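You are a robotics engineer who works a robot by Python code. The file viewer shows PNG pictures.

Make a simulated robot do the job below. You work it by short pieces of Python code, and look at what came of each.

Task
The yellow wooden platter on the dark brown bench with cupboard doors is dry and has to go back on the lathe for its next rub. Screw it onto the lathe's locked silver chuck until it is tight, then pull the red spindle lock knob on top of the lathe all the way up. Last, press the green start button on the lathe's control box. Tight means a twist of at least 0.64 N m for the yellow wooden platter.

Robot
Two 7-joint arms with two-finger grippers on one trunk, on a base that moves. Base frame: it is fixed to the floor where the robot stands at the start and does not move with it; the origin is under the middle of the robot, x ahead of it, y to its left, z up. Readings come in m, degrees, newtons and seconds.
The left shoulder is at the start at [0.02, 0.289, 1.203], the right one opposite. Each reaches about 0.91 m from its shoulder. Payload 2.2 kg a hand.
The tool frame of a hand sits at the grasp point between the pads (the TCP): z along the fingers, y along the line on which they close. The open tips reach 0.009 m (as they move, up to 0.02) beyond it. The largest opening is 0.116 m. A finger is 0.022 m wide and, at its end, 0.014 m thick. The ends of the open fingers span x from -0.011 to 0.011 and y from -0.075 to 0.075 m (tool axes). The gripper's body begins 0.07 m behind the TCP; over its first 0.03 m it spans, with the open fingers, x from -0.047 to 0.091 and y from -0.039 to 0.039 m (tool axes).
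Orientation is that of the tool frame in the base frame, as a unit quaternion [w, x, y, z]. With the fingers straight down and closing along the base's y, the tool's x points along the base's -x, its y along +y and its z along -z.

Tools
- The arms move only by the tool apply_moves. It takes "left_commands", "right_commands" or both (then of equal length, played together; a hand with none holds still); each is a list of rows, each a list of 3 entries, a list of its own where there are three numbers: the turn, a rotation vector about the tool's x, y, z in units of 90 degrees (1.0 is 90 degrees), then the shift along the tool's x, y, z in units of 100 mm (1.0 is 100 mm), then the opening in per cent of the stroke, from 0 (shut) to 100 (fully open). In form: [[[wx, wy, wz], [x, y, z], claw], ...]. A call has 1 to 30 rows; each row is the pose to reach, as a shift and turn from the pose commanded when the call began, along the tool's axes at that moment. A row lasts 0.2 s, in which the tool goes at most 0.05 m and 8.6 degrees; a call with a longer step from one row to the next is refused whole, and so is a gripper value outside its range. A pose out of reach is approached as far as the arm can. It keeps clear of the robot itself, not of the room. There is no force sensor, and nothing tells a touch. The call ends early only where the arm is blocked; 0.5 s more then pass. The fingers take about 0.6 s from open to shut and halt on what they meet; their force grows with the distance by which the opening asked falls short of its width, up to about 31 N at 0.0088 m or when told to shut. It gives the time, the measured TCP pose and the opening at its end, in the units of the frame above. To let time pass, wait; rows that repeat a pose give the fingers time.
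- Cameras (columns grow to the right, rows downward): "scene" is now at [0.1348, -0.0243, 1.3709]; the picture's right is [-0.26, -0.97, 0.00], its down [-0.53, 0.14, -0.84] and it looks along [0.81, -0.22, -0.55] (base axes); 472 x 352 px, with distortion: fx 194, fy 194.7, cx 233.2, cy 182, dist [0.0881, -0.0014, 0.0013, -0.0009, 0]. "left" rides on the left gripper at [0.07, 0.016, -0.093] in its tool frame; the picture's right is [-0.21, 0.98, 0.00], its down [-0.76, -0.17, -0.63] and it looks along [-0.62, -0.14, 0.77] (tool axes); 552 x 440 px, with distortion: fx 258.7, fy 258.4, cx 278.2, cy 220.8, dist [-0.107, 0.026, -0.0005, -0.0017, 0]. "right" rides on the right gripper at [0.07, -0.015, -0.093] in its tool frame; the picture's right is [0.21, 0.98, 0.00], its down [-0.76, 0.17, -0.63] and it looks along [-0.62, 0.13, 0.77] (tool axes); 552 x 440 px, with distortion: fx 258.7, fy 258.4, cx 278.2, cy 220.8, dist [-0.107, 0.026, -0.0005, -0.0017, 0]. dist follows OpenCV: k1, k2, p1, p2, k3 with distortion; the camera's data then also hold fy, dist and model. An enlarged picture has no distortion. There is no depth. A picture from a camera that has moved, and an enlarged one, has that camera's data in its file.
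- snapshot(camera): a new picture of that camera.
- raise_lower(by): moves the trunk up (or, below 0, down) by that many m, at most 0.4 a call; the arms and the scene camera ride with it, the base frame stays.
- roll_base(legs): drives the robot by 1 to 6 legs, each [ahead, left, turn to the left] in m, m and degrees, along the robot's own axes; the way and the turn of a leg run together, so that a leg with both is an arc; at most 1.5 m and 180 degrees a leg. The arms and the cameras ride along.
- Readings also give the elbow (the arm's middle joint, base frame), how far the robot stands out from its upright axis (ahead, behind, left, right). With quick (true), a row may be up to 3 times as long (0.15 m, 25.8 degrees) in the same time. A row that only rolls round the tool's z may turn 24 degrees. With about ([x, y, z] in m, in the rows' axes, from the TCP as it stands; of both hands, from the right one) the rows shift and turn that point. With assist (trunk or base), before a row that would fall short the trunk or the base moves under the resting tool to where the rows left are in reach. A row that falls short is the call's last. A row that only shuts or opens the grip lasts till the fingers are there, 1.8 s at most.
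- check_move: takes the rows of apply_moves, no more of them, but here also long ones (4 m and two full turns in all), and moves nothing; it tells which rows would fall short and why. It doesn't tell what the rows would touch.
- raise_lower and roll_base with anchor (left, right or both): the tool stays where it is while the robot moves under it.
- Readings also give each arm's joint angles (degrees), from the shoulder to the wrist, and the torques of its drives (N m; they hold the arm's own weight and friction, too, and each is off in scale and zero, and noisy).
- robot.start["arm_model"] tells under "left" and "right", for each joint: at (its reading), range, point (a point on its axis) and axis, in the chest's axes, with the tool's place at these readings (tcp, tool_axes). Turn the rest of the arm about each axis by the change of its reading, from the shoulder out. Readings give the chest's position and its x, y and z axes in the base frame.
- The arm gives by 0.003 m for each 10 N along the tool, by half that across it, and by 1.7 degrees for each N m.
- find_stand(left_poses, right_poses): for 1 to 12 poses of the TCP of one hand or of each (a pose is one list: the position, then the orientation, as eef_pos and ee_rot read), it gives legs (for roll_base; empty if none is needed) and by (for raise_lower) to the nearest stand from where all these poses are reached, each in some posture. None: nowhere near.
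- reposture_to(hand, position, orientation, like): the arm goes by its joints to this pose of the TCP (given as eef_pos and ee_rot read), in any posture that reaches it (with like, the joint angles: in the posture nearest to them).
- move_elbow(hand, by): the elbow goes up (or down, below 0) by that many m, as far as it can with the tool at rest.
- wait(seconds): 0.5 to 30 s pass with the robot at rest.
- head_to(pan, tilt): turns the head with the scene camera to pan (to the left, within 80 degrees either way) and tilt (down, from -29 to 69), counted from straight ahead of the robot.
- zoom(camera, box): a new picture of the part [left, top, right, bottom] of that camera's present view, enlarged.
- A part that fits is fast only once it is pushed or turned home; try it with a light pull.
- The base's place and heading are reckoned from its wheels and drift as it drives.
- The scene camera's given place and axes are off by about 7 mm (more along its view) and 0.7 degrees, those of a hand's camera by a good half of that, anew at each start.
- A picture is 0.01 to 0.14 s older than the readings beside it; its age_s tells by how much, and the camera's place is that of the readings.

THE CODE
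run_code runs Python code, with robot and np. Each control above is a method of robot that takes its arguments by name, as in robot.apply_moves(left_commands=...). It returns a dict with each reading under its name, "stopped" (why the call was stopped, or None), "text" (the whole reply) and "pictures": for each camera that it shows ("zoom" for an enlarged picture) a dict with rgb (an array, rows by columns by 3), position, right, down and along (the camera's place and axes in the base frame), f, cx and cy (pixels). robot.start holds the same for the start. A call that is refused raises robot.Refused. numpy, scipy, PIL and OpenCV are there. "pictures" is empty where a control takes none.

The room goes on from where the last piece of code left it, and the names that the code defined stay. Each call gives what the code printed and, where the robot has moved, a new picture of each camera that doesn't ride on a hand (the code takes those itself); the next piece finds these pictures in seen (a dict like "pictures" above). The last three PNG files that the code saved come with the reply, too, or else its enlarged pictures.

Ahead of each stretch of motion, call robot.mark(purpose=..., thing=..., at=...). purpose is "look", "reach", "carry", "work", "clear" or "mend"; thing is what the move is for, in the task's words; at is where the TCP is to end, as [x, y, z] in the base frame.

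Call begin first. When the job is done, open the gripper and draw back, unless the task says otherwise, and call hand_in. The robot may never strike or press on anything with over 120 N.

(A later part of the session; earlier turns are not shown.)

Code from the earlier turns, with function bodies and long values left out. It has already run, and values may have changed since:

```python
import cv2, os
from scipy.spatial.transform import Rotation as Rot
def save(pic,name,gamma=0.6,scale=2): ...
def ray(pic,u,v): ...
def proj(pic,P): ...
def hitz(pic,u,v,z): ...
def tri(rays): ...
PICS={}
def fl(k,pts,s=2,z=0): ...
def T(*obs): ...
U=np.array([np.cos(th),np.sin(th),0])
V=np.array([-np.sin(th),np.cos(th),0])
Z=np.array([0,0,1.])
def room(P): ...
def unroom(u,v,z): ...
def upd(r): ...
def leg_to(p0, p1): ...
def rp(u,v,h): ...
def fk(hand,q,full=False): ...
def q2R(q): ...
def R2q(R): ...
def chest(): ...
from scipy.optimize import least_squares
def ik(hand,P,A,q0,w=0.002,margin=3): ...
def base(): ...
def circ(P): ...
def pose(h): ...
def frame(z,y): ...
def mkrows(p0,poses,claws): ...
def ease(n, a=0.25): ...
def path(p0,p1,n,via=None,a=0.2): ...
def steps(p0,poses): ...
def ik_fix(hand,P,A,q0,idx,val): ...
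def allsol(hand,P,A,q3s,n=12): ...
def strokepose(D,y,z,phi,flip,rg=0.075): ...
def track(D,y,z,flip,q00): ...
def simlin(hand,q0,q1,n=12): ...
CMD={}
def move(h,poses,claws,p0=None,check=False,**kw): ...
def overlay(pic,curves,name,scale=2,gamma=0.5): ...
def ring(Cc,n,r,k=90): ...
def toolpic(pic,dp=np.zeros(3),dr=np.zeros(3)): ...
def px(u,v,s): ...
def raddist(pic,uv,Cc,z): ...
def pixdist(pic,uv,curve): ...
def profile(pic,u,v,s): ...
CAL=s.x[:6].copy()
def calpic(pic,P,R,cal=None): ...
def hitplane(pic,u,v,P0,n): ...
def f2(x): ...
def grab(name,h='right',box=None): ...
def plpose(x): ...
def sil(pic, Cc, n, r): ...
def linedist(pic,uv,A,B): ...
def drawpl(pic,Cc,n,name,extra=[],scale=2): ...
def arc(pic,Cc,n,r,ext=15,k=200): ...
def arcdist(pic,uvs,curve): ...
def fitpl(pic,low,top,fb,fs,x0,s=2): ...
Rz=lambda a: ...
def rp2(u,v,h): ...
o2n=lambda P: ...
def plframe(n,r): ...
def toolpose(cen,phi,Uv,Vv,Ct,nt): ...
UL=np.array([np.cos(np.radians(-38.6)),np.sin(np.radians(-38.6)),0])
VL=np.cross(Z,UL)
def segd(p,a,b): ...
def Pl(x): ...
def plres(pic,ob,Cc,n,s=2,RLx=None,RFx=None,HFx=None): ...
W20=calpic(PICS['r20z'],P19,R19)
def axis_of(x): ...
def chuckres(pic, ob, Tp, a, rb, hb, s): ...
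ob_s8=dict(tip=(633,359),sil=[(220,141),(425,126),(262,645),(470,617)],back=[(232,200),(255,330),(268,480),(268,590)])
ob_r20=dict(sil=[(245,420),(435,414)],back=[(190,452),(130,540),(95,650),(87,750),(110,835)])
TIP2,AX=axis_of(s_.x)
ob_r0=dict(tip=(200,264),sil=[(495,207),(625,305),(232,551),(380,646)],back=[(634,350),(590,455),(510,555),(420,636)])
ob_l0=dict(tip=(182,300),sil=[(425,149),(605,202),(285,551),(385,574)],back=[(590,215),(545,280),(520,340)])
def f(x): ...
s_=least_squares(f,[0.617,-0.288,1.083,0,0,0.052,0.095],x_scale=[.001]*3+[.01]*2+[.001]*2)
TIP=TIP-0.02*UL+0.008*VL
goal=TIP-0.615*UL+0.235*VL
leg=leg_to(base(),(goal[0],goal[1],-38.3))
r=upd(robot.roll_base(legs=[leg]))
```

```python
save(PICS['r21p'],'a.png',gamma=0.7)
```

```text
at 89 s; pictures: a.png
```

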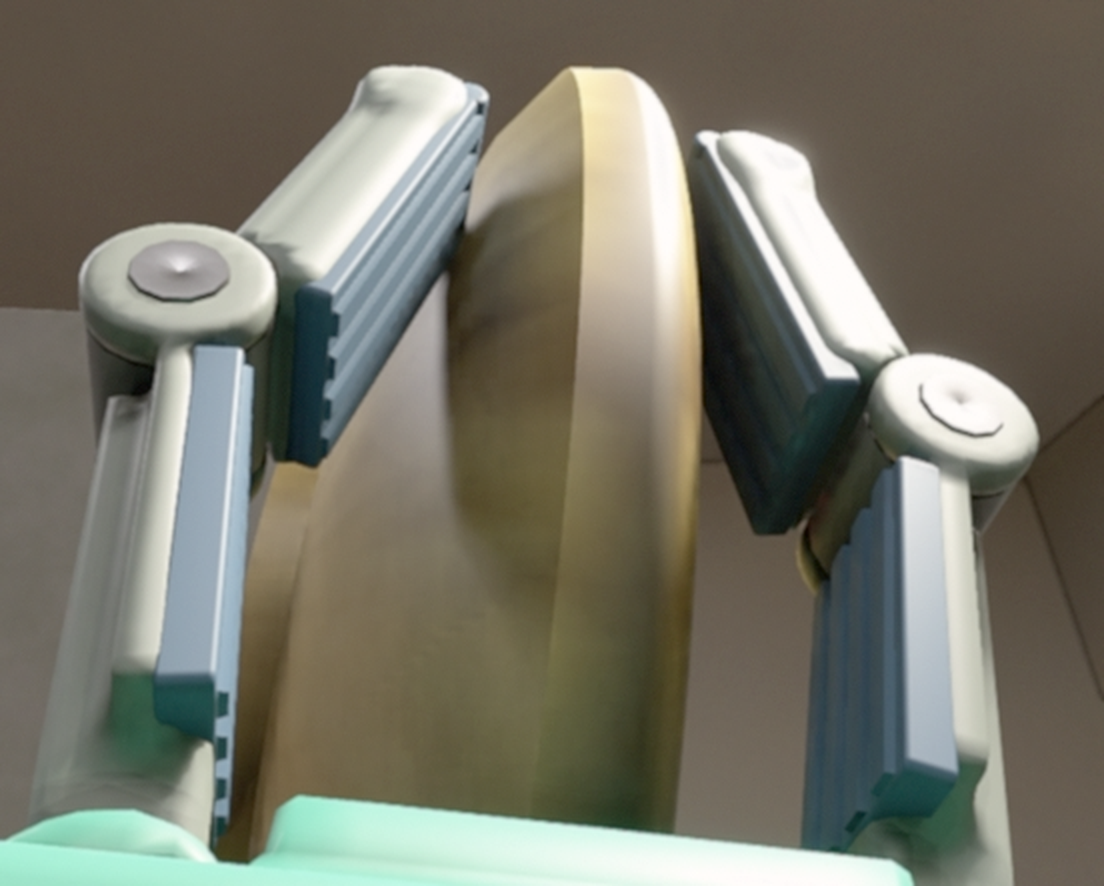

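```python
P21,R21=pose('right')
def tweak(pic,d):
    B=np.c_[pic['right'],pic['down'],pic['along']];B2=B@Rot.from_rotvec(d[3:]).as_matrix();q=dict(pic)
    q.update(position=np.array(pic['position'])+B@d[:3],right=B2[:,0],down=B2[:,1],along=B2[:,2]);return q
ob_s=dict(tip=(419,396),sil=[(52,256),(228,223),(148,673),(320,628)],back=[(72,285),(100,360),(124,460),(146,570),(152,640)],hole=(531,338),
  foot=[(540,243),(563,285),(572,345),(562,405),(540,431),(505,385),(496,320),(510,262)],low=[(620,70),(680,120),(722,215),(740,330),(733,440),(700,520),(555,120),(510,210),(520,470),(570,555)])
ob_l=dict(sil=[(650,112),(850,60)],back=[(835,85),(805,160),(800,240),(815,340),(835,390)],hole=(545,519),
  foot=[(443,515),(470,435),(535,405),(605,432),(636,510),(620,590),(550,636),(478,605)],low=[(147,370),(127,500),(145,630),(200,735),(290,812),(400,847),(500,835),(600,770),(570,255),(500,219)])
Wz=calpic(PICS['r21z'],P21,R21);Wp=calpic(PICS['r21p'],P21,R21)
rlow=[(572,68),(583,150),(579,320),(565,510),(548,670),(533,810)]
def bundle(x):
    Cc,n=Pl(x[0:5]);Tp,a=axis_of(x[5:10]);rl,rf,hf,rb,hb,hs=x[10:16]
    S=tweak(PICS['s9z'],x[16:22]);L=tweak(PICS['l9z'],x[22:28])
    res=plres(S,ob_s,Cc,n,2,rl,rf,hf)+chuckres(S,ob_s,Tp,a,rb,hb,2)+plres(L,ob_l,Cc,n,2,rl,rf,hf)+chuckres(L,ob_l,Tp,a,rb,hb,2)
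    res+=list(proj(Wz,Tp)[0]-px(478,464,2))+list(0.5*(proj(Wz,Tp+a*hs)[0]-px(192,458,2)))
    res+=arcdist(Wp,[px(u,v,2) for u,v in rlow],arc(Wp,Cc,n,rl))
    res+=[min((linedist(Wp,px(297,465,2),p,p+n*0.007) for p in sil(Wp,Cc+n*hf,n,rf)),key=abs)]+arcdist(Wp,[px(268,490,2),px(250,560,2)],arc(Wp,Cc+n*hf,n,rf))
    pri=[x[8]/0.015,x[9]/0.006,(rl-0.0931)/0.0015,(rf-0.033)/0.001,(hf+0.032)/0.002,(rb-0.064)/0.002,(hs-0.022)/0.005]
    return np.r_[res,pri,x[16:19]/0.007,x[19:22]/0.012,x[22:25]/0.005,x[25:28]/0.009]
C0=P21+R21@np.array([-0.083,0,0]);x0=np.r_[C0,-0.03,-0.16,TIP,0,0,0.0931,0.033,-0.032,0.064,0.1,0.022,np.zeros(12)]
sb=least_squares(bundle,x0,x_scale=0.003,loss='soft_l1',f_scale=1.5);x=sb.x;print(x[:16],x[16:],sep='\n');print(sb.fun.round(1))
Cc,n=Pl(x[0:5]);Tp,a=axis_of(x[5:10]);Hh=Cc+n*x[12]
print('hole-tip uvz',[round((Hh-Tp)@e_,4) for e_ in(UL,VL,Z)],'tool C',R21.T@(Cc-P21),'n',R21.T@n)
cov=np.linalg.inv(sb.jac.T@sb.jac);J=np.zeros((3,28));J[:,:3]=np.eye(3);J[:,5:8]=-np.eye(3);J[:,12]=n;B=np.array([UL,VL,Z]);print('sd',np.sqrt(np.diag(B@J@cov@J.T@B.T)),np.sqrt(np.diag(cov))[:16])
S=tweak(PICS['s9z'],x[16:22]);L=tweak(PICS['l9z'],x[22:28])
cur=[(ring(Cc,n,x[10],150),(255,0,0)),(ring(Hh,n,x[11]),(0,255,255)),(ring(Tp+a*x[14],a,x[13],150),(0,255,0)),(np.array([Tp+a*t for t in np.linspace(0,0.022,6)]),(255,0,255))]
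overlay(S,cur,'a.png',gamma=0.7);overlay(L,cur,'b.png',gamma=0.7)
```

```text
[ 0.5081 -0.3211  1.075  -0.04   -0.1551  0.523  -0.2141  1.1015  0.006
 -0.0032  0.0928  0.0329 -0.031   0.0626  0.1057  0.0198]
[ 0.0003 -0.0218 -0.0024 -0.019   0.0001 -0.0002 -0.0055 -0.0006 -0.0042
 -0.0007  0.0031 -0.0012]
[-1.6  1.4  0.6 -0.2 -0.2  4.4  2.2 -3.3 -4.4 -0.3 -2.7 -0.7 -0.7 -0.3
 -0.1  1.7  0.7  0.8 -0.2  0.7  3.5 -1.8 -0.5  0.1 -0.4 -0.5  0.7  0.6
 -0.8 -0.1 -0.  -5.1  0.2  0.3 -0.2  0.1 -0.3  0.1  2.7  0.6  1.4  0.4
 -0.7  0.2 -1.4  0.3 -0.8 -1.   0.5 -0.5  0.3  4.6 -1.2  0.3 -0.8 -0.6
  0.9 -0.  -0.4  0.6 -0.  -0.3 -0.5  0.3 -0.4 -0.5  0.3  0.2  5.8  1.3
 -0.2  0.4 -0.5 -0.2 -0.1  0.5 -0.7 -0.4  0.  -3.1 -0.3 -1.6  0.  -0.
 -1.1 -0.1 -0.8 -0.1  0.3 -0.1]
hole-tip uvz [np.float64(0.0563), np.float64(-0.0624), np.float64(-0.0217)] tool C [-0.0815  0.0003  0.0046] n [0.0144 0.9997 0.0191]
sd [0.001  0.0013 0.0009] [0.0014 0.0014 0.0018 0.0072 0.0037 0.0022 0.0004 0.0013 0.0092 0.0053
 0.0006 0.0003 0.0004 0.0005 0.0017 0.0004]
at 89 s; pictures: a.png, b.png
```

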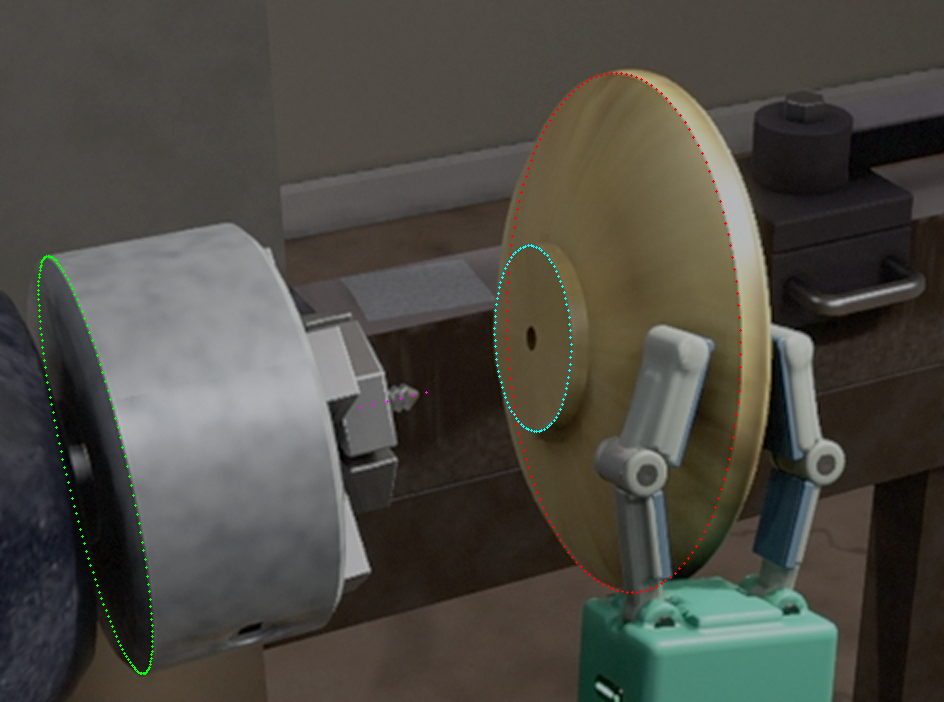

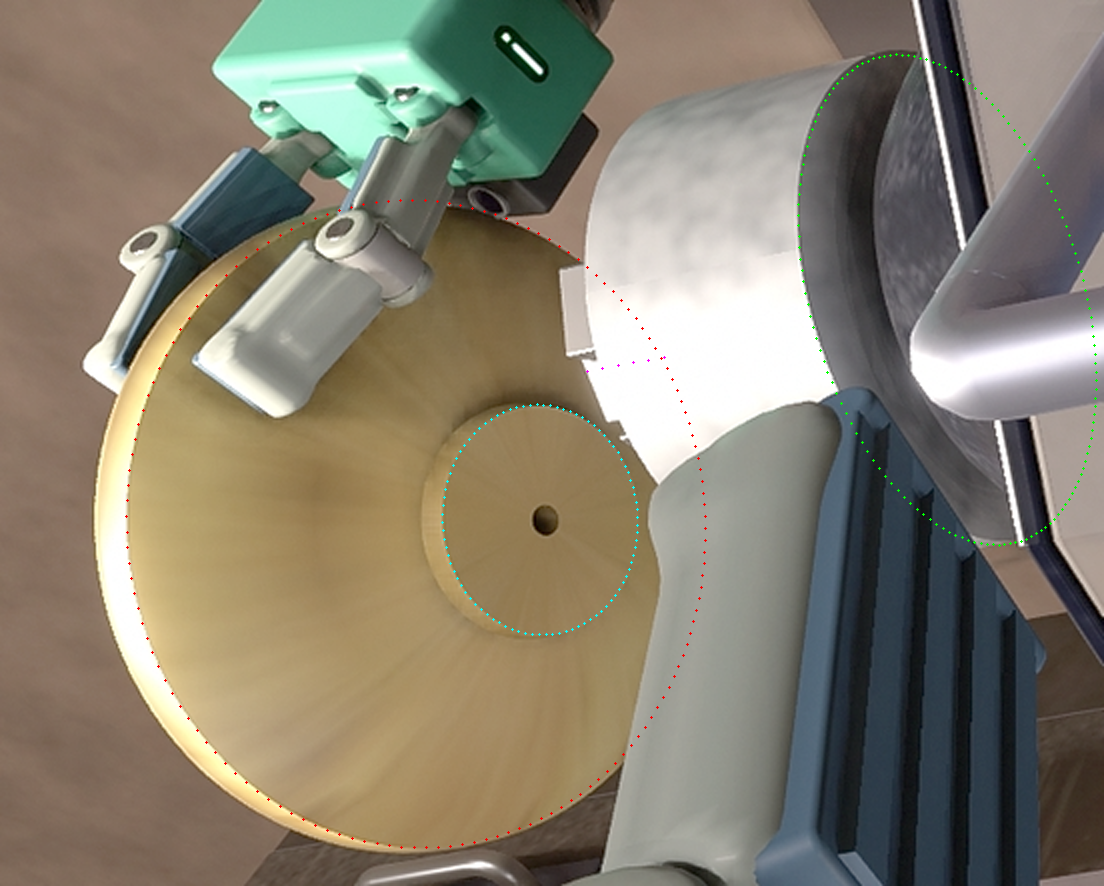

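```python
Ht=R21.T@(Hh-P21);nt=R21.T@n;AXW=VL.copy();TIPW=Tp.copy()
def rot_between(a,b):
    v=np.cross(a,b);s=np.linalg.norm(v);return Rot.from_rotvec(v/s*np.arctan2(s,a@b)).as_matrix() if s>1e-9 else np.eye(3)
def Rax(deg): return Rot.from_rotvec(AXW*np.radians(deg)).as_matrix()
Ra=Rax(-7)@rot_between(n,-AXW)@R21
CMD['right']=(P21,R21)
hs=path((Hh,R21),(TIPW-AXW*0.028,Ra),9,a=0.4)
ps=[(h_-R_@Ht,R_) for h_,R_ in hs];print(steps(CMD['right'],ps),Ra[:,2])
t=move('right',ps,0,check=True)
if 'every row' in t:
    r=move('right',ps,0)
    grab('s10z','scene',box=[180,135,275,207]);grab('l10z','left',box=[68,150,175,244]);grab('r22p','right',box=[60,150,330,350])
    save(PICS['s10z'],'a.png',gamma=0.7);save(PICS['l10z'],'b.png',gamma=0.7);save(PICS['r22p'],'c.png',gamma=0.7)
```

```text
(np.float64(0.010594453173055927), np.float64(1.7929615395468732)) [ 0.0974 -0.1022  0.99  ]
every row is in reach
t 91.1 stopped None {} | pos [ 0.4222 -0.2105  1.1077] err [ 0.     -0.0004 -0.0006] rot err [ 0.22 -0.16 -0.2 ] gap 0.0232 
 q [41.2, 35.4, 119.4, 81.1, -121.4, 93.2, 142.7] tau [21.91, 4.61, 10.6, 7.19, -0.56, 0.56, -0.13] elbow [0.0719, -0.1584, 0.9763]
at 91 s; pictures: scene, a.png, b.png, c.png
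```

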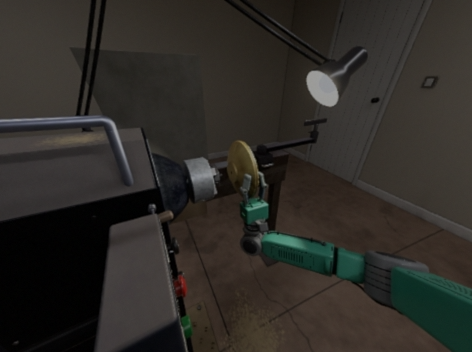

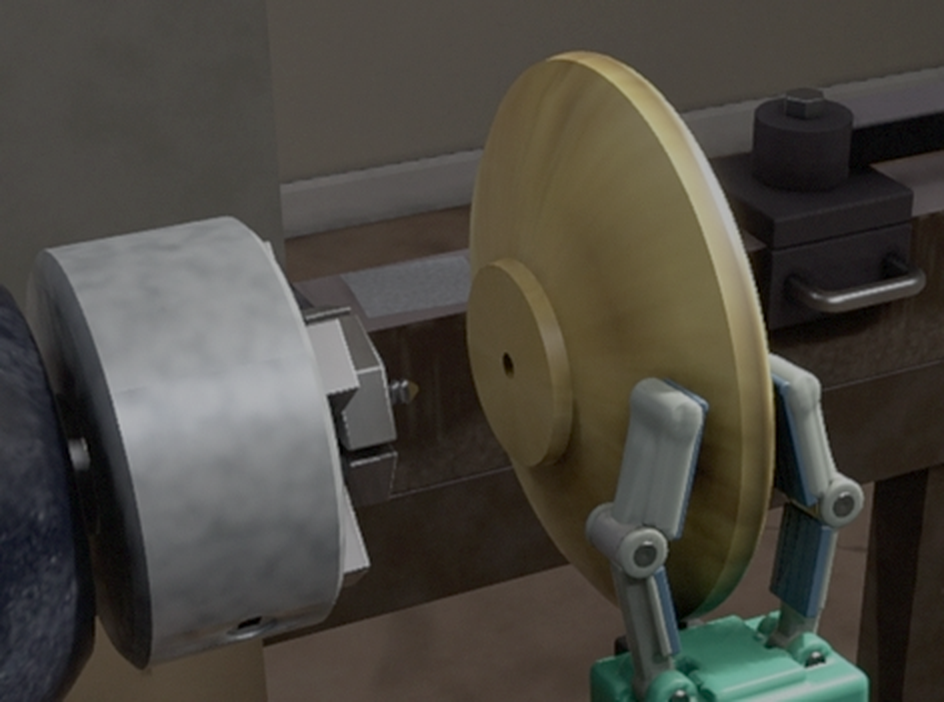

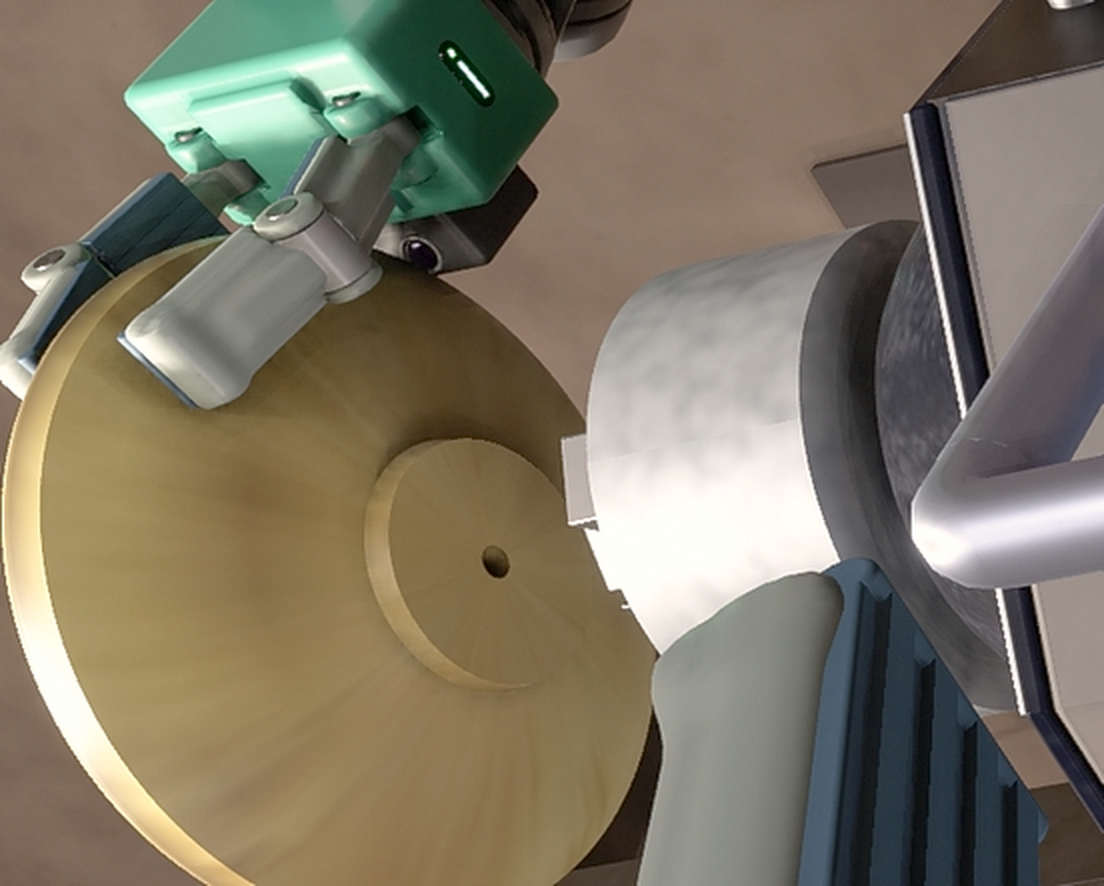

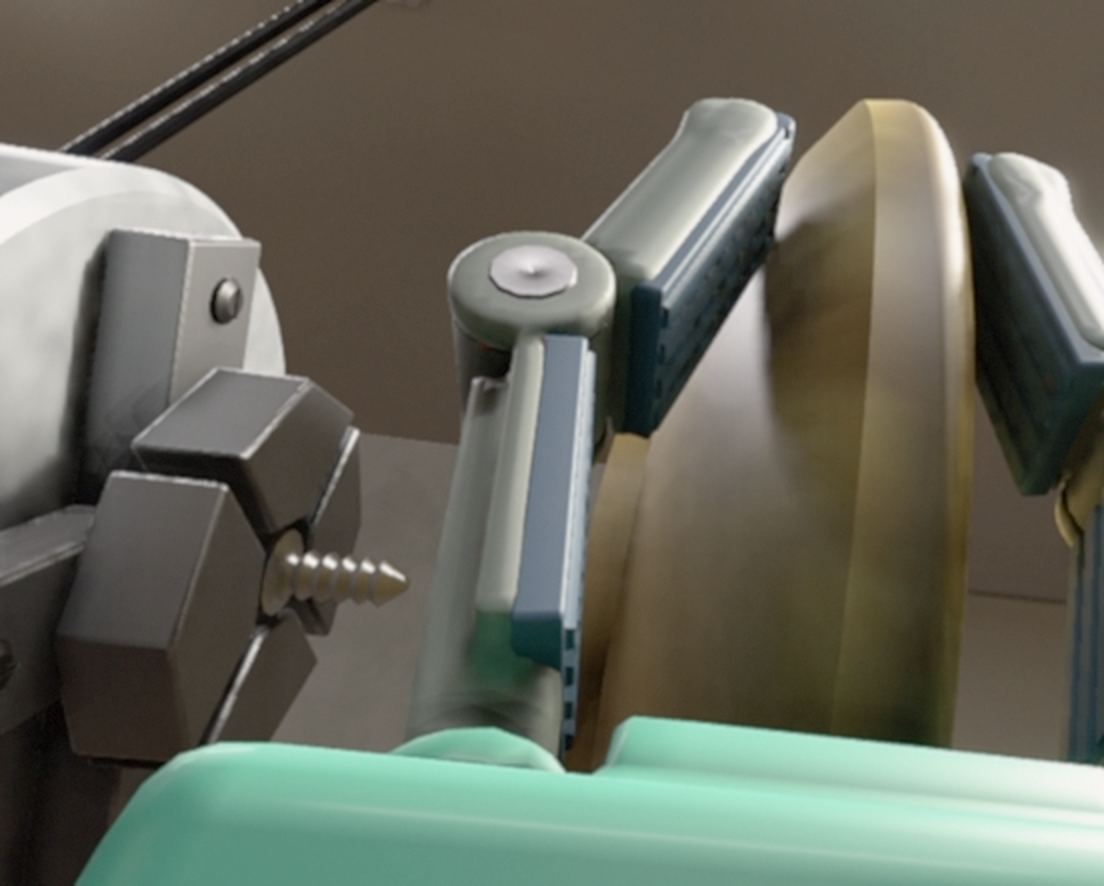

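```python
P22,R22=pose('right')
ob_s2=dict(tip=(418,391),sil=[(52,249),(228,217),(146,667),(320,622)],back=[(72,278),(100,353),(124,453),(146,563),(151,634)],hole=(508,364),
  foot=[(497,261),(530,305),(548,370),(550,430),(532,467),(490,420),(469,340),(475,280)],low=[(565,57),(640,110),(700,220),(737,360),(742,480),(725,565),(505,105),(473,200),(590,585)])
ob_l2=dict(sil=[(650,281),(850,229)],back=[(835,255),(807,330),(801,410),(816,510),(838,562)],hole=(495,561),
  foot=[(388,540),(410,462),(465,438),(530,462),(415,635),(470,677),(530,686)],low=[(65,365),(42,490),(55,640),(110,770),(210,868),(600,845),(645,740),(570,405),(500,320),(430,270)])
rlow2=[(866,100),(875,170),(871,320),(859,470),(845,610),(833,725)]
ST=[dict(P=P21,R=R21,s='s9z',l='l9z',os=ob_s,ol=ob_l,rt='r21z',tip=(478,464),base=(192,458),rp='r21p',rlow=rlow,fs=(297,465),fb=[(268,490),(250,560)]),
    dict(P=P22,R=R22,s='s10z',l='l10z',os=ob_s2,ol=ob_l2,rt='r22p',tip=(409,581),base=(280,573),rp='r22p',rlow=rlow2,fs=(628,433),fb=[(607,455),(592,510)])]
def unpack(x,i):
    st=ST[i];d=x[34+12*i:46+12*i]
    R=Rot.from_rotvec(d[3:6]).as_matrix()@st['R'];P=st['P']+d[:3]
    nt_=np.array([x[3],1,x[4]]);nt_/=np.linalg.norm(nt_)
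    S=tweak(PICS[st['s']],x[16:22]+np.r_[0,0,0,d[6:9]]);L=tweak(PICS[st['l']],x[22:28]+np.r_[0,0,0,d[9:12]])
    return P,R,P+R@x[:3],R@nt_,S,L
def bundle2(x):
    Tp,a=axis_of(x[5:10]);rl,rf,hf,rb,hb,hs=x[10:16];res=[]
    for i,st in enumerate(ST):
        P,R,Cc,n,S,L=unpack(x,i);d=x[34+12*i:46+12*i]
        res+=plres(S,st['os'],Cc,n,2,rl,rf,hf)+chuckres(S,st['os'],Tp,a,rb,hb,2)+plres(L,st['ol'],Cc,n,2,rl,rf,hf)+chuckres(L,st['ol'],Tp,a,rb,hb,2)
        Wz=calpic(PICS[st['rt']],P,R,x[28:34]);Wp=calpic(PICS[st['rp']],P,R,x[28:34])
        res+=list(1.5*(proj(Wz,Tp)[0]-px(*st['tip'],2)))+list(0.7*(proj(Wz,Tp+a*hs)[0]-px(*st['base'],2)))
        res+=arcdist(Wp,[px(u,v,2) for u,v in st['rlow']],arc(Wp,Cc,n,rl))
        res+=[min((linedist(Wp,px(*st['fs'],2),p,p+n*0.007) for p in sil(Wp,Cc+n*hf,n,rf)),key=abs)]+[0.3*e for e in arcdist(Wp,[px(u,v,2) for u,v in st['fb']],arc(Wp,Cc+n*hf,n,rf))]
        res+=list(d[:3]/0.0008)+list(d[3:6]/0.003)+list(d[6:]/0.002)
    pri=[x[8]/0.015,x[9]/0.006,(rl-0.0931)/0.0015,(rf-0.033)/0.001,(hf+0.032)/0.002,(rb-0.064)/0.002,(hs-0.022)/0.005]
    return np.r_[res,pri,x[16:19]/0.007,x[19:22]/0.012,x[22:25]/0.005,x[25:28]/0.009,(x[28:31]-CAL[:3])/[0.004,0.001,0.004],(x[31:34]-CAL[3:])/0.006]
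x0=np.r_[R21.T@(Cc-P21),0.014,0.019,x[5:16],np.zeros(12),CAL,np.zeros(24)]
sb2=least_squares(bundle2,x0,x_scale=0.003,loss='soft_l1',f_scale=1.5,max_nfev=40);x2=sb2.x;print(x2[:16],x2[16:28],x2[28:34],x2[34:],sep='\n');print(sb2.fun.round(1))
P,R,Cc,n,S,L=unpack(x2,1);Tp,a=axis_of(x2[5:10]);Hh=Cc+n*x2[12]
o=Hh-Tp;print('hole-tip uvz',[round(o@e_,4) for e_ in(UL,VL,Z)],'off axis',o-a*(o@a),'angle',np.degrees(np.cross(n,-a)))
cur=[(ring(Cc,n,x2[10],150),(255,0,0)),(ring(Hh,n,x2[11]),(0,255,255)),(ring(Tp+a*x2[14],a,x2[13],150),(0,255,0)),(np.array([Tp+a*t for t in np.linspace(-0.028,0.02,13)]),(255,0,255)),(np.array([Hh]),(255,255,0))]
overlay(S,cur,'a.png',gamma=0.7);overlay(L,cur,'b.png',gamma=0.7);overlay(calpic(PICS['r22p'],P,R,x2[28:34]),cur,'c.png',gamma=0.7)
```

```text
[-0.0856  0.0005 -0.      0.0124  0.0181  0.5265 -0.2125  1.0961  0.0138
 -0.0037  0.0939  0.0331 -0.0311  0.0629  0.1037  0.0204]
[-0.0017 -0.0136 -0.0021 -0.0123  0.0004  0.0051 -0.0011 -0.0035 -0.0016
 -0.0047  0.0016  0.0015]
[-0.0012  0.0039 -0.0079  0.0012 -0.0035  0.0019]
[-0.0003  0.0006  0.0003 -0.0015  0.0009 -0.0022 -0.0001  0.     -0.
  0.0001 -0.0001  0.0001  0.0004 -0.0007 -0.0004  0.0016 -0.0009  0.0027
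 -0.0002 -0.      0.0002 -0.0003  0.0002 -0.0001]
[-0.8  1.7  0.8  0.1  0.2  4.9  3.1 -2.7 -4.   0.1 -2.7 -0.8 -0.8 -0.3
 -0.1  1.8  0.8  1.1 -0.4  0.7  0.5 -1.  -0.4  0.3 -0.6 -0.6  0.3  0.4
 -0.9 -0.3 -0.3 -3.9  1.2  1.1  0.6  0.8  0.6  1.1  3.9  1.9  2.7  0.3
 -0.5  0.7 -0.8  0.8 -0.5 -1.1  0.3  0.1 -0.3  5.2 -1.   0.3 -0.6 -0.4
  0.9 -0.1 -0.3  0.1  0.  -0.5 -0.8  0.5 -0.3 -0.5  0.2 -0.1  7.9  1.1
  0.8 -0.4  0.8  0.4 -0.5  0.3 -0.7 -0.1  0.  -0.   0.1 -0.1  0.1  0.
  0.4 -0.2 -0.8 -0.4 -0.   1.5 -3.7 -0.3 -1.7  0.1  0.9  1.  -0.6  0.7
  0.3  0.6  0.6  1.5  0.8 -1.5 -0.3 -0.1 -0.4 -0.5  0.8  0.9 -0.4  0.2
 -0.3 -1.2  3.  -0.5 -4.7 -2.3 -2.9 -1.1  1.6 -0.2 -0.4  0.5 -1.2 -0.8
 -0.9 -2.3  0.1 -0.3 -0.7  2.8  5.3 -0.9  0.3 -1.2 -0.3  1.2 -0.2  0.1
  1.6 -0.1 -0.2 -0.8  0.3 -0.2  0.1  0.3 -0.2  5.4  1.2  1.   0.5 -0.8
 -0.5  0.5 -0.3  0.9 -0.1 -0.   0.1 -0.2  0.1 -0.   0.9 -0.6  0.5  0.1
  0.5 -0.5 -0.3 -0.2 -1.9 -0.3 -1.   0.   0.4 -0.2 -0.7 -0.3 -0.5  0.2
  0.2 -0.3 -0.  -2.  -0.2  0.1  0.2]
hole-tip uvz [np.float64(0.0027), np.float64(-0.032), np.float64(-0.0006)] off axis [ 0.0024 -0.002  -0.0007] angle [-0.5118  0.4162 -0.8521]
at 91 s; pictures: a.png, b.png, c.png
```

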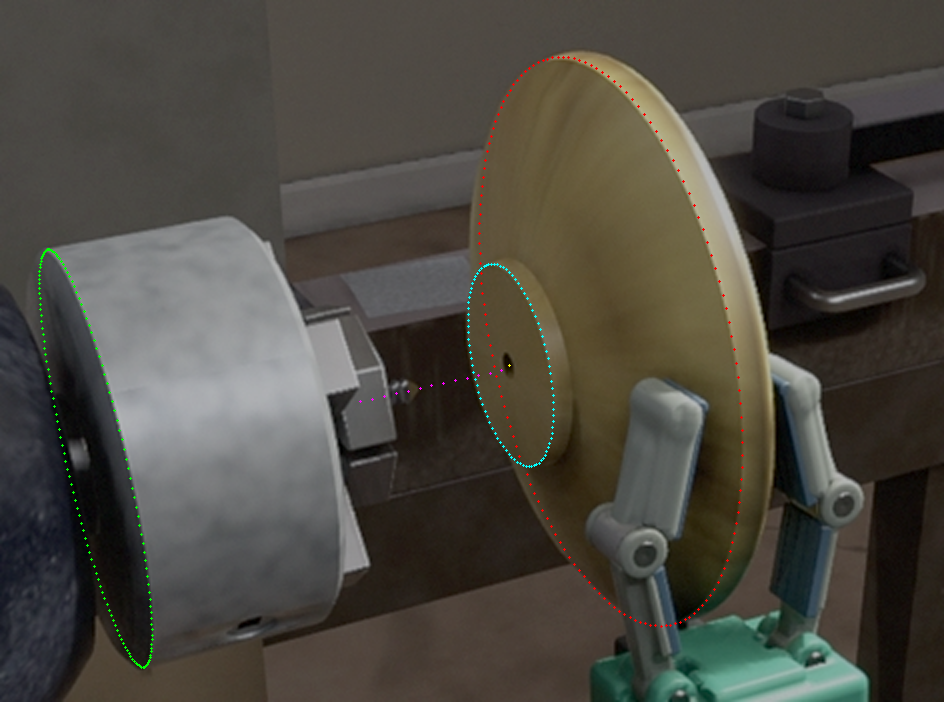

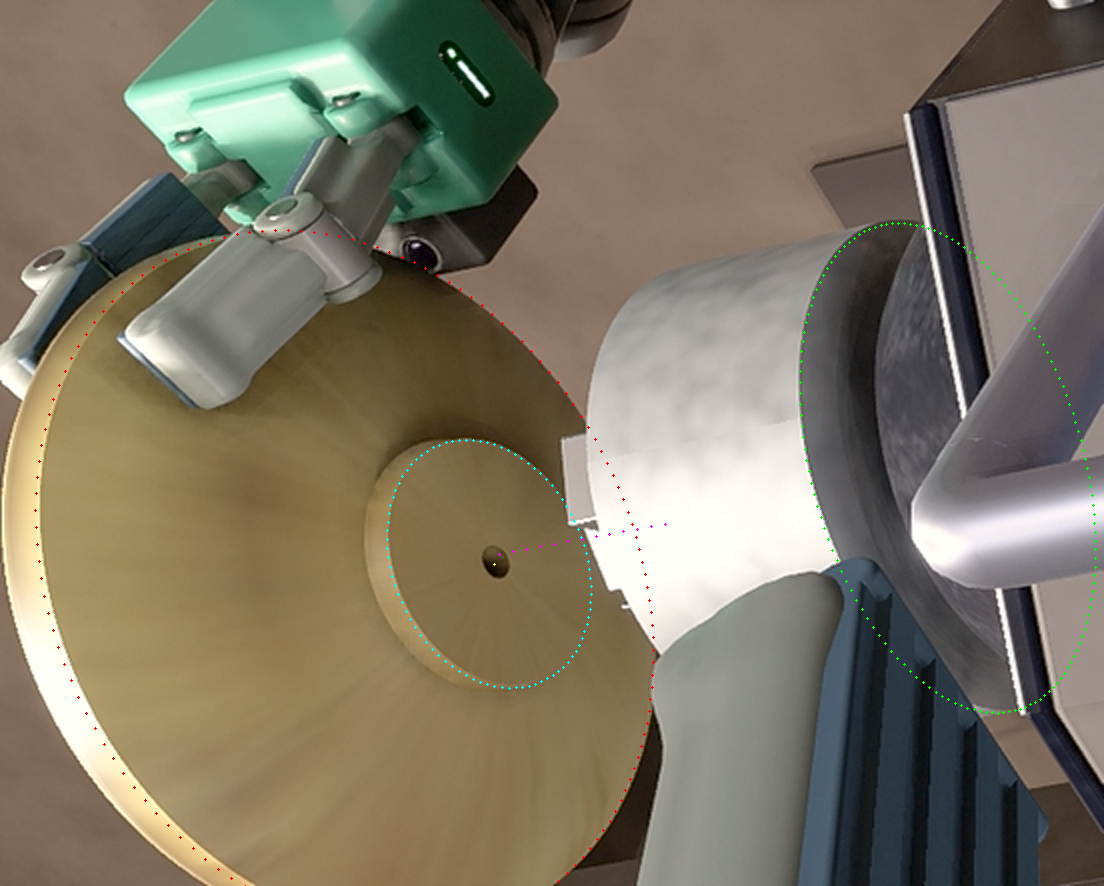

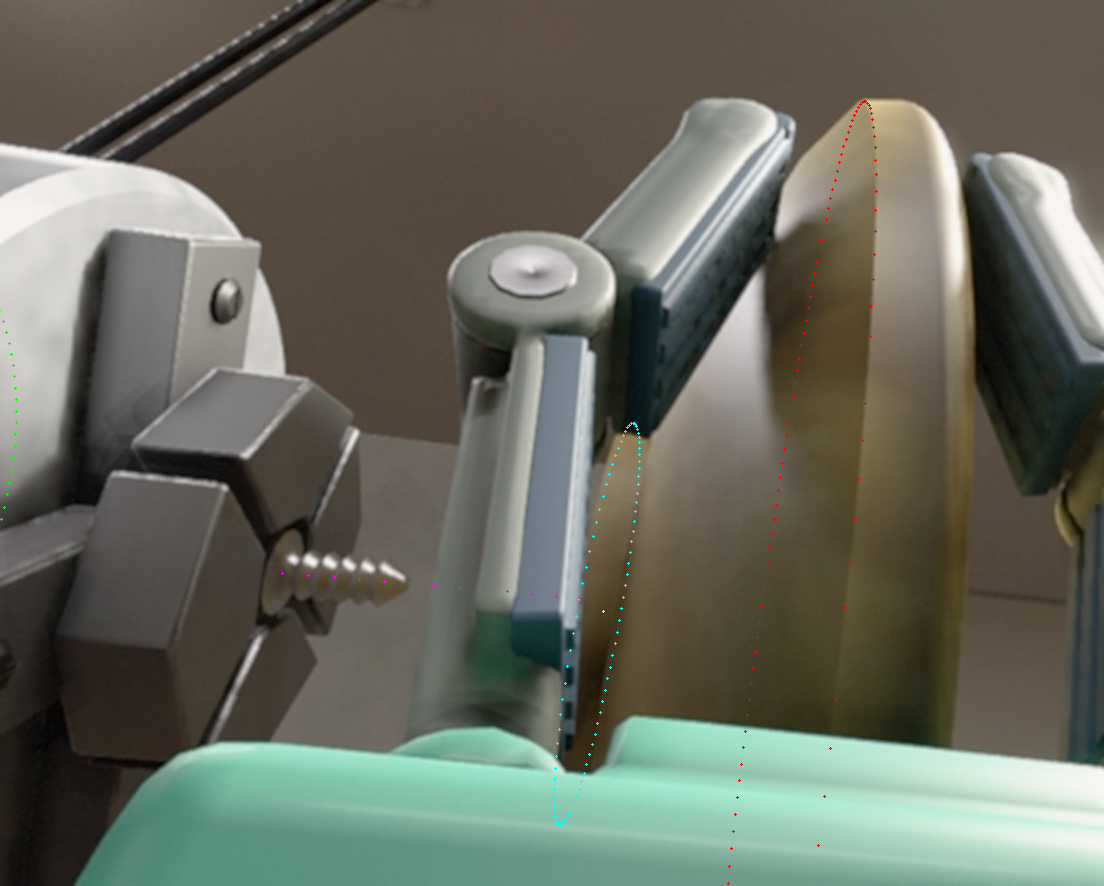

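```python
AXW=a*np.array([1,1,0.5]);AXW/=np.linalg.norm(AXW);TIPW=Tp.copy();CALR=x2[28:34].copy()
nt=R.T@n;Ht=R.T@(Hh-P)
CMD['right']=(P,R)   # the fitted pose stands for the commanded one
Ra=rot_between(n,-AXW)@R
hs=path((Hh,R),(TIPW-AXW*0.006,Ra),5,via=TIPW-AXW*0.022,a=0.4)
ps=[(h_-R_@Ht,R_) for h_,R_ in hs]
r=move('right',ps,0)
grab('s11z','scene',box=[200,158,252,197]);grab('l11z','left',box=[68,150,175,244]);grab('r23p','right',box=[60,150,330,350])
P,R=CMD['right'];Cc=P+R@x2[:3];n=R@nt;Hh=P+R@Ht
def look(s,l,r_,cur):
    overlay(tweak(PICS[s],x2[16:22]),cur,'a.png',gamma=0.6)
    if l: overlay(tweak(PICS[l],x2[22:28]),cur,'b.png',gamma=0.7)
    if r_: overlay(calpic(PICS[r_],*CMD['right'],CALR),cur,'c.png',gamma=0.7)
cur=[(ring(Cc,n,x2[10],100),(255,0,0)),(ring(Hh,n,x2[11],40),(0,255,255)),(ring(TIPW+AXW*x2[14],AXW,x2[13],100),(0,255,0)),(np.array([TIPW+AXW*t for t in (0,0.02)]),(255,0,255)),(np.array([Hh]),(255,255,0))]
look('s11z','l11z','r23p',cur)
```

```text
t 92.5 stopped None {} | pos [ 0.4355 -0.1869  1.108 ] err [-0.0016  0.0009 -0.0002] rot err [-0.33  0.32  0.15] gap 0.0232 
 q [41.8, 33.6, 117.7, 82.2, -122.2, 92.6, 138.7] tau [22.4, 3.92, 10.51, 6.94, -0.68, 0.62, -0.07] elbow [0.0826, -0.1517, 0.9716]
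at 93 s; pictures: scene, a.png, b.png, c.png
```

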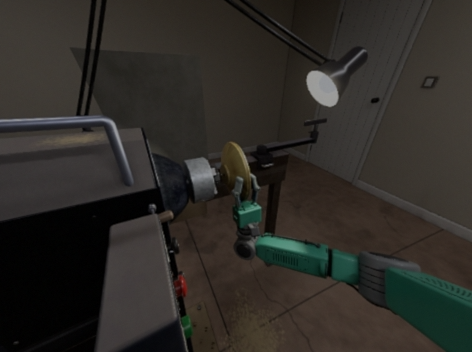

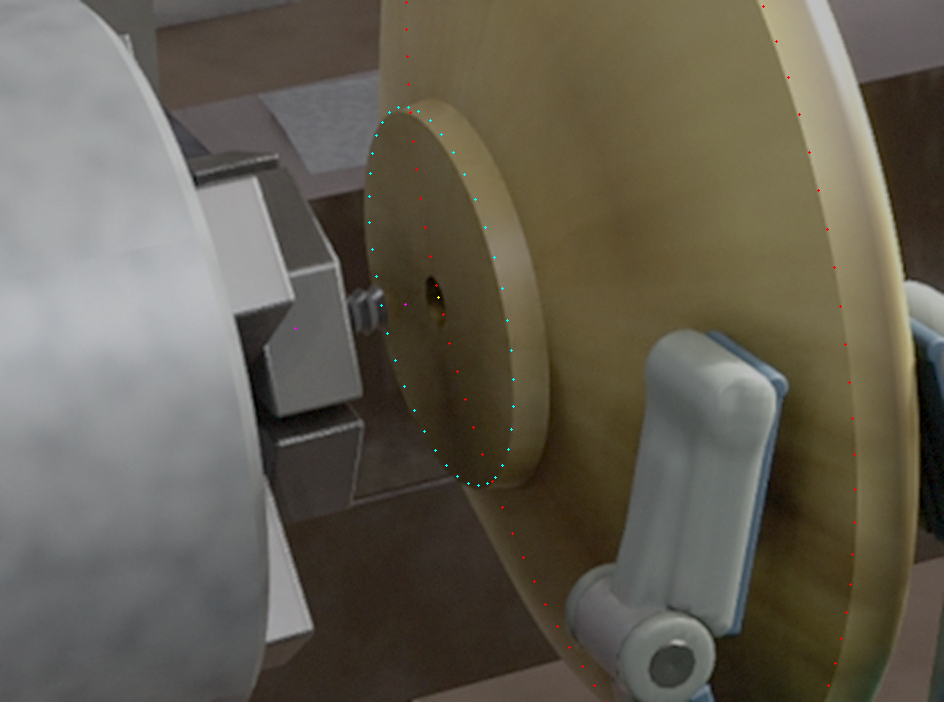

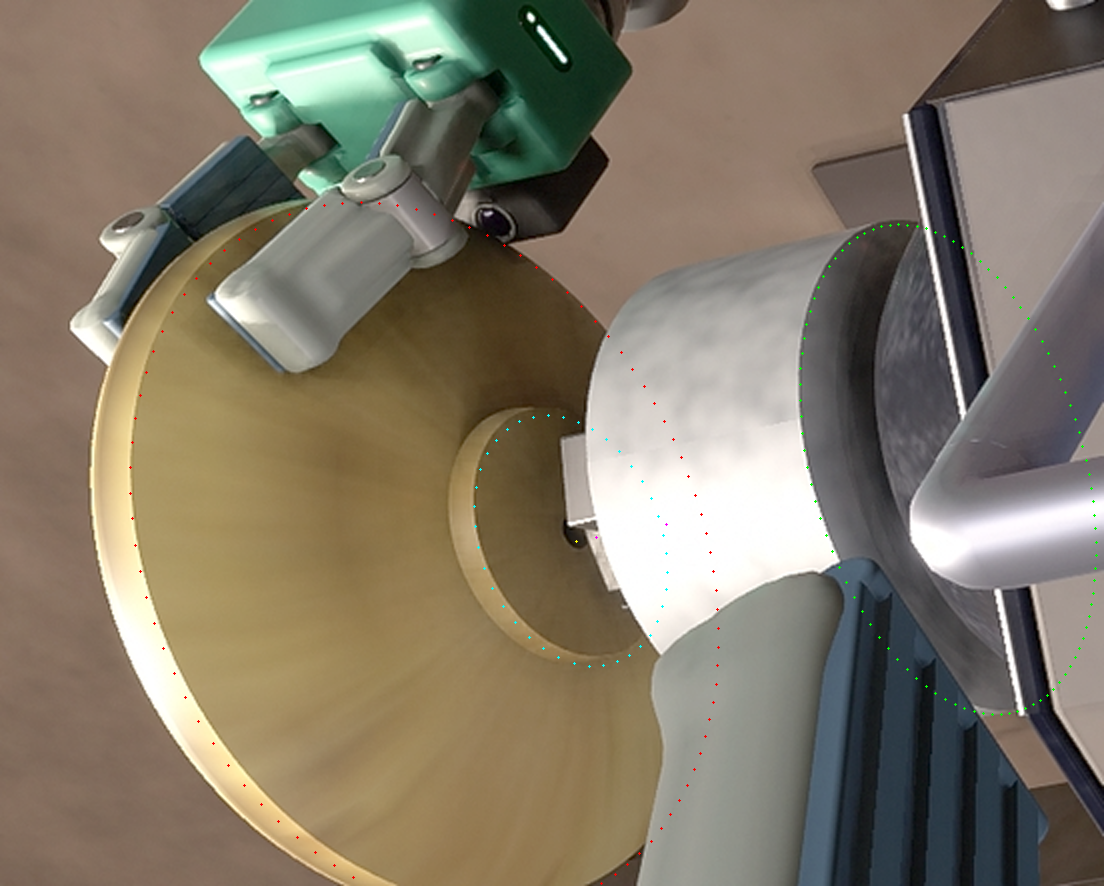

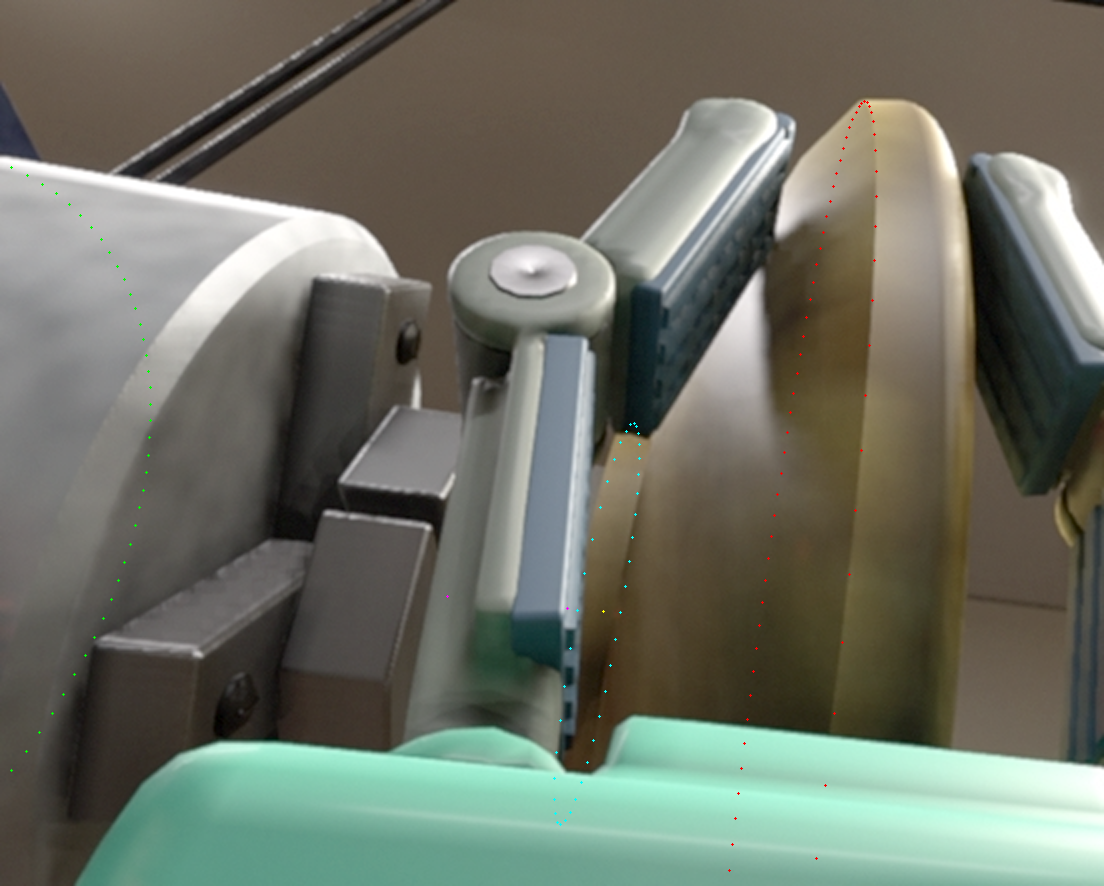

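```python
def inhand(k,ref='r23p'):
    # shift of the platter's foot and rim in the hand camera, px of the zoom
    out=[]
    for (x0,x1,y0,y1) in [(298,328,228,262),(425,452,55,150),(410,440,260,350)]:
        g=lambda p:cv2.Sobel(cv2.GaussianBlur(cv2.cvtColor(p['rgb'],cv2.COLOR_RGB2GRAY).astype(np.float32),(0,0),1),cv2.CV_32F,1,0)
        A=np.abs(g(PICS[ref]))[y0:y1,x0:x1];B=np.abs(g(PICS[k]))[y0:y1,x0-15:x1+15]
        m=cv2.matchTemplate(B,A,cv2.TM_CCOEFF_NORMED)[0];out.append((int(m.argmax()-15),round(float(m.max()),2)))
    return out
OFF=UL*0.0016
Rin=CMD['right'][1]
def at_depth(d,ang=0):
    R_=Rax(ang)@Rin;return (TIPW+OFF+AXW*d-R_@Ht,R_)
robot.mark(purpose="work",thing="yellow wooden platter onto the silver chuck",at=[float(v) for v in at_depth(0.006)[0]])
r=move('right',[at_depth(d) for d in(-0.0045,-0.002,0.001,0.0035,0.005,0.006)],0)
grab('s12z','scene',box=[200,158,252,197]);grab('l12z','left',box=[68,150,175,244]);grab('r24p','right',box=[60,150,330,350]);print(inhand('r24p'))
def curves():
    P,R=CMD['right'];Cc=P+R@x2[:3]-OFF;n=R@nt;Hh=P+R@Ht-OFF
    return [(ring(Cc,n,x2[10],100),(255,0,0)),(ring(Hh,n,x2[11],40),(0,255,255)),(ring(TIPW+AXW*x2[14],AXW,x2[13],100),(0,255,0)),(np.array([TIPW+AXW*t for t in (0,0.02)]),(255,0,255)),(np.array([Hh]),(255,255,0))]
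look('s12z','l12z',None,curves());save(PICS['r24p'],'c.png',gamma=0.7)
```

```text
t 94.1 stopped None {} | pos [ 0.4464 -0.1792  1.1085] err [0.0004 0.0003 0.0003] rot err [-0.13  0.63 -0.21] gap 0.0232 
 q [41.4, 31.7, 118.7, 81.4, -123.4, 91.4, 138.2] tau [22.91, 2.81, 10.62, 9.08, -1.08, 0.97, 0.0] elbow [0.0898, -0.1492, 0.9679]
[(0, 0.75), (0, 0.99), (0, 0.97)]
at 94 s; pictures: scene, a.png, b.png, c.png
```

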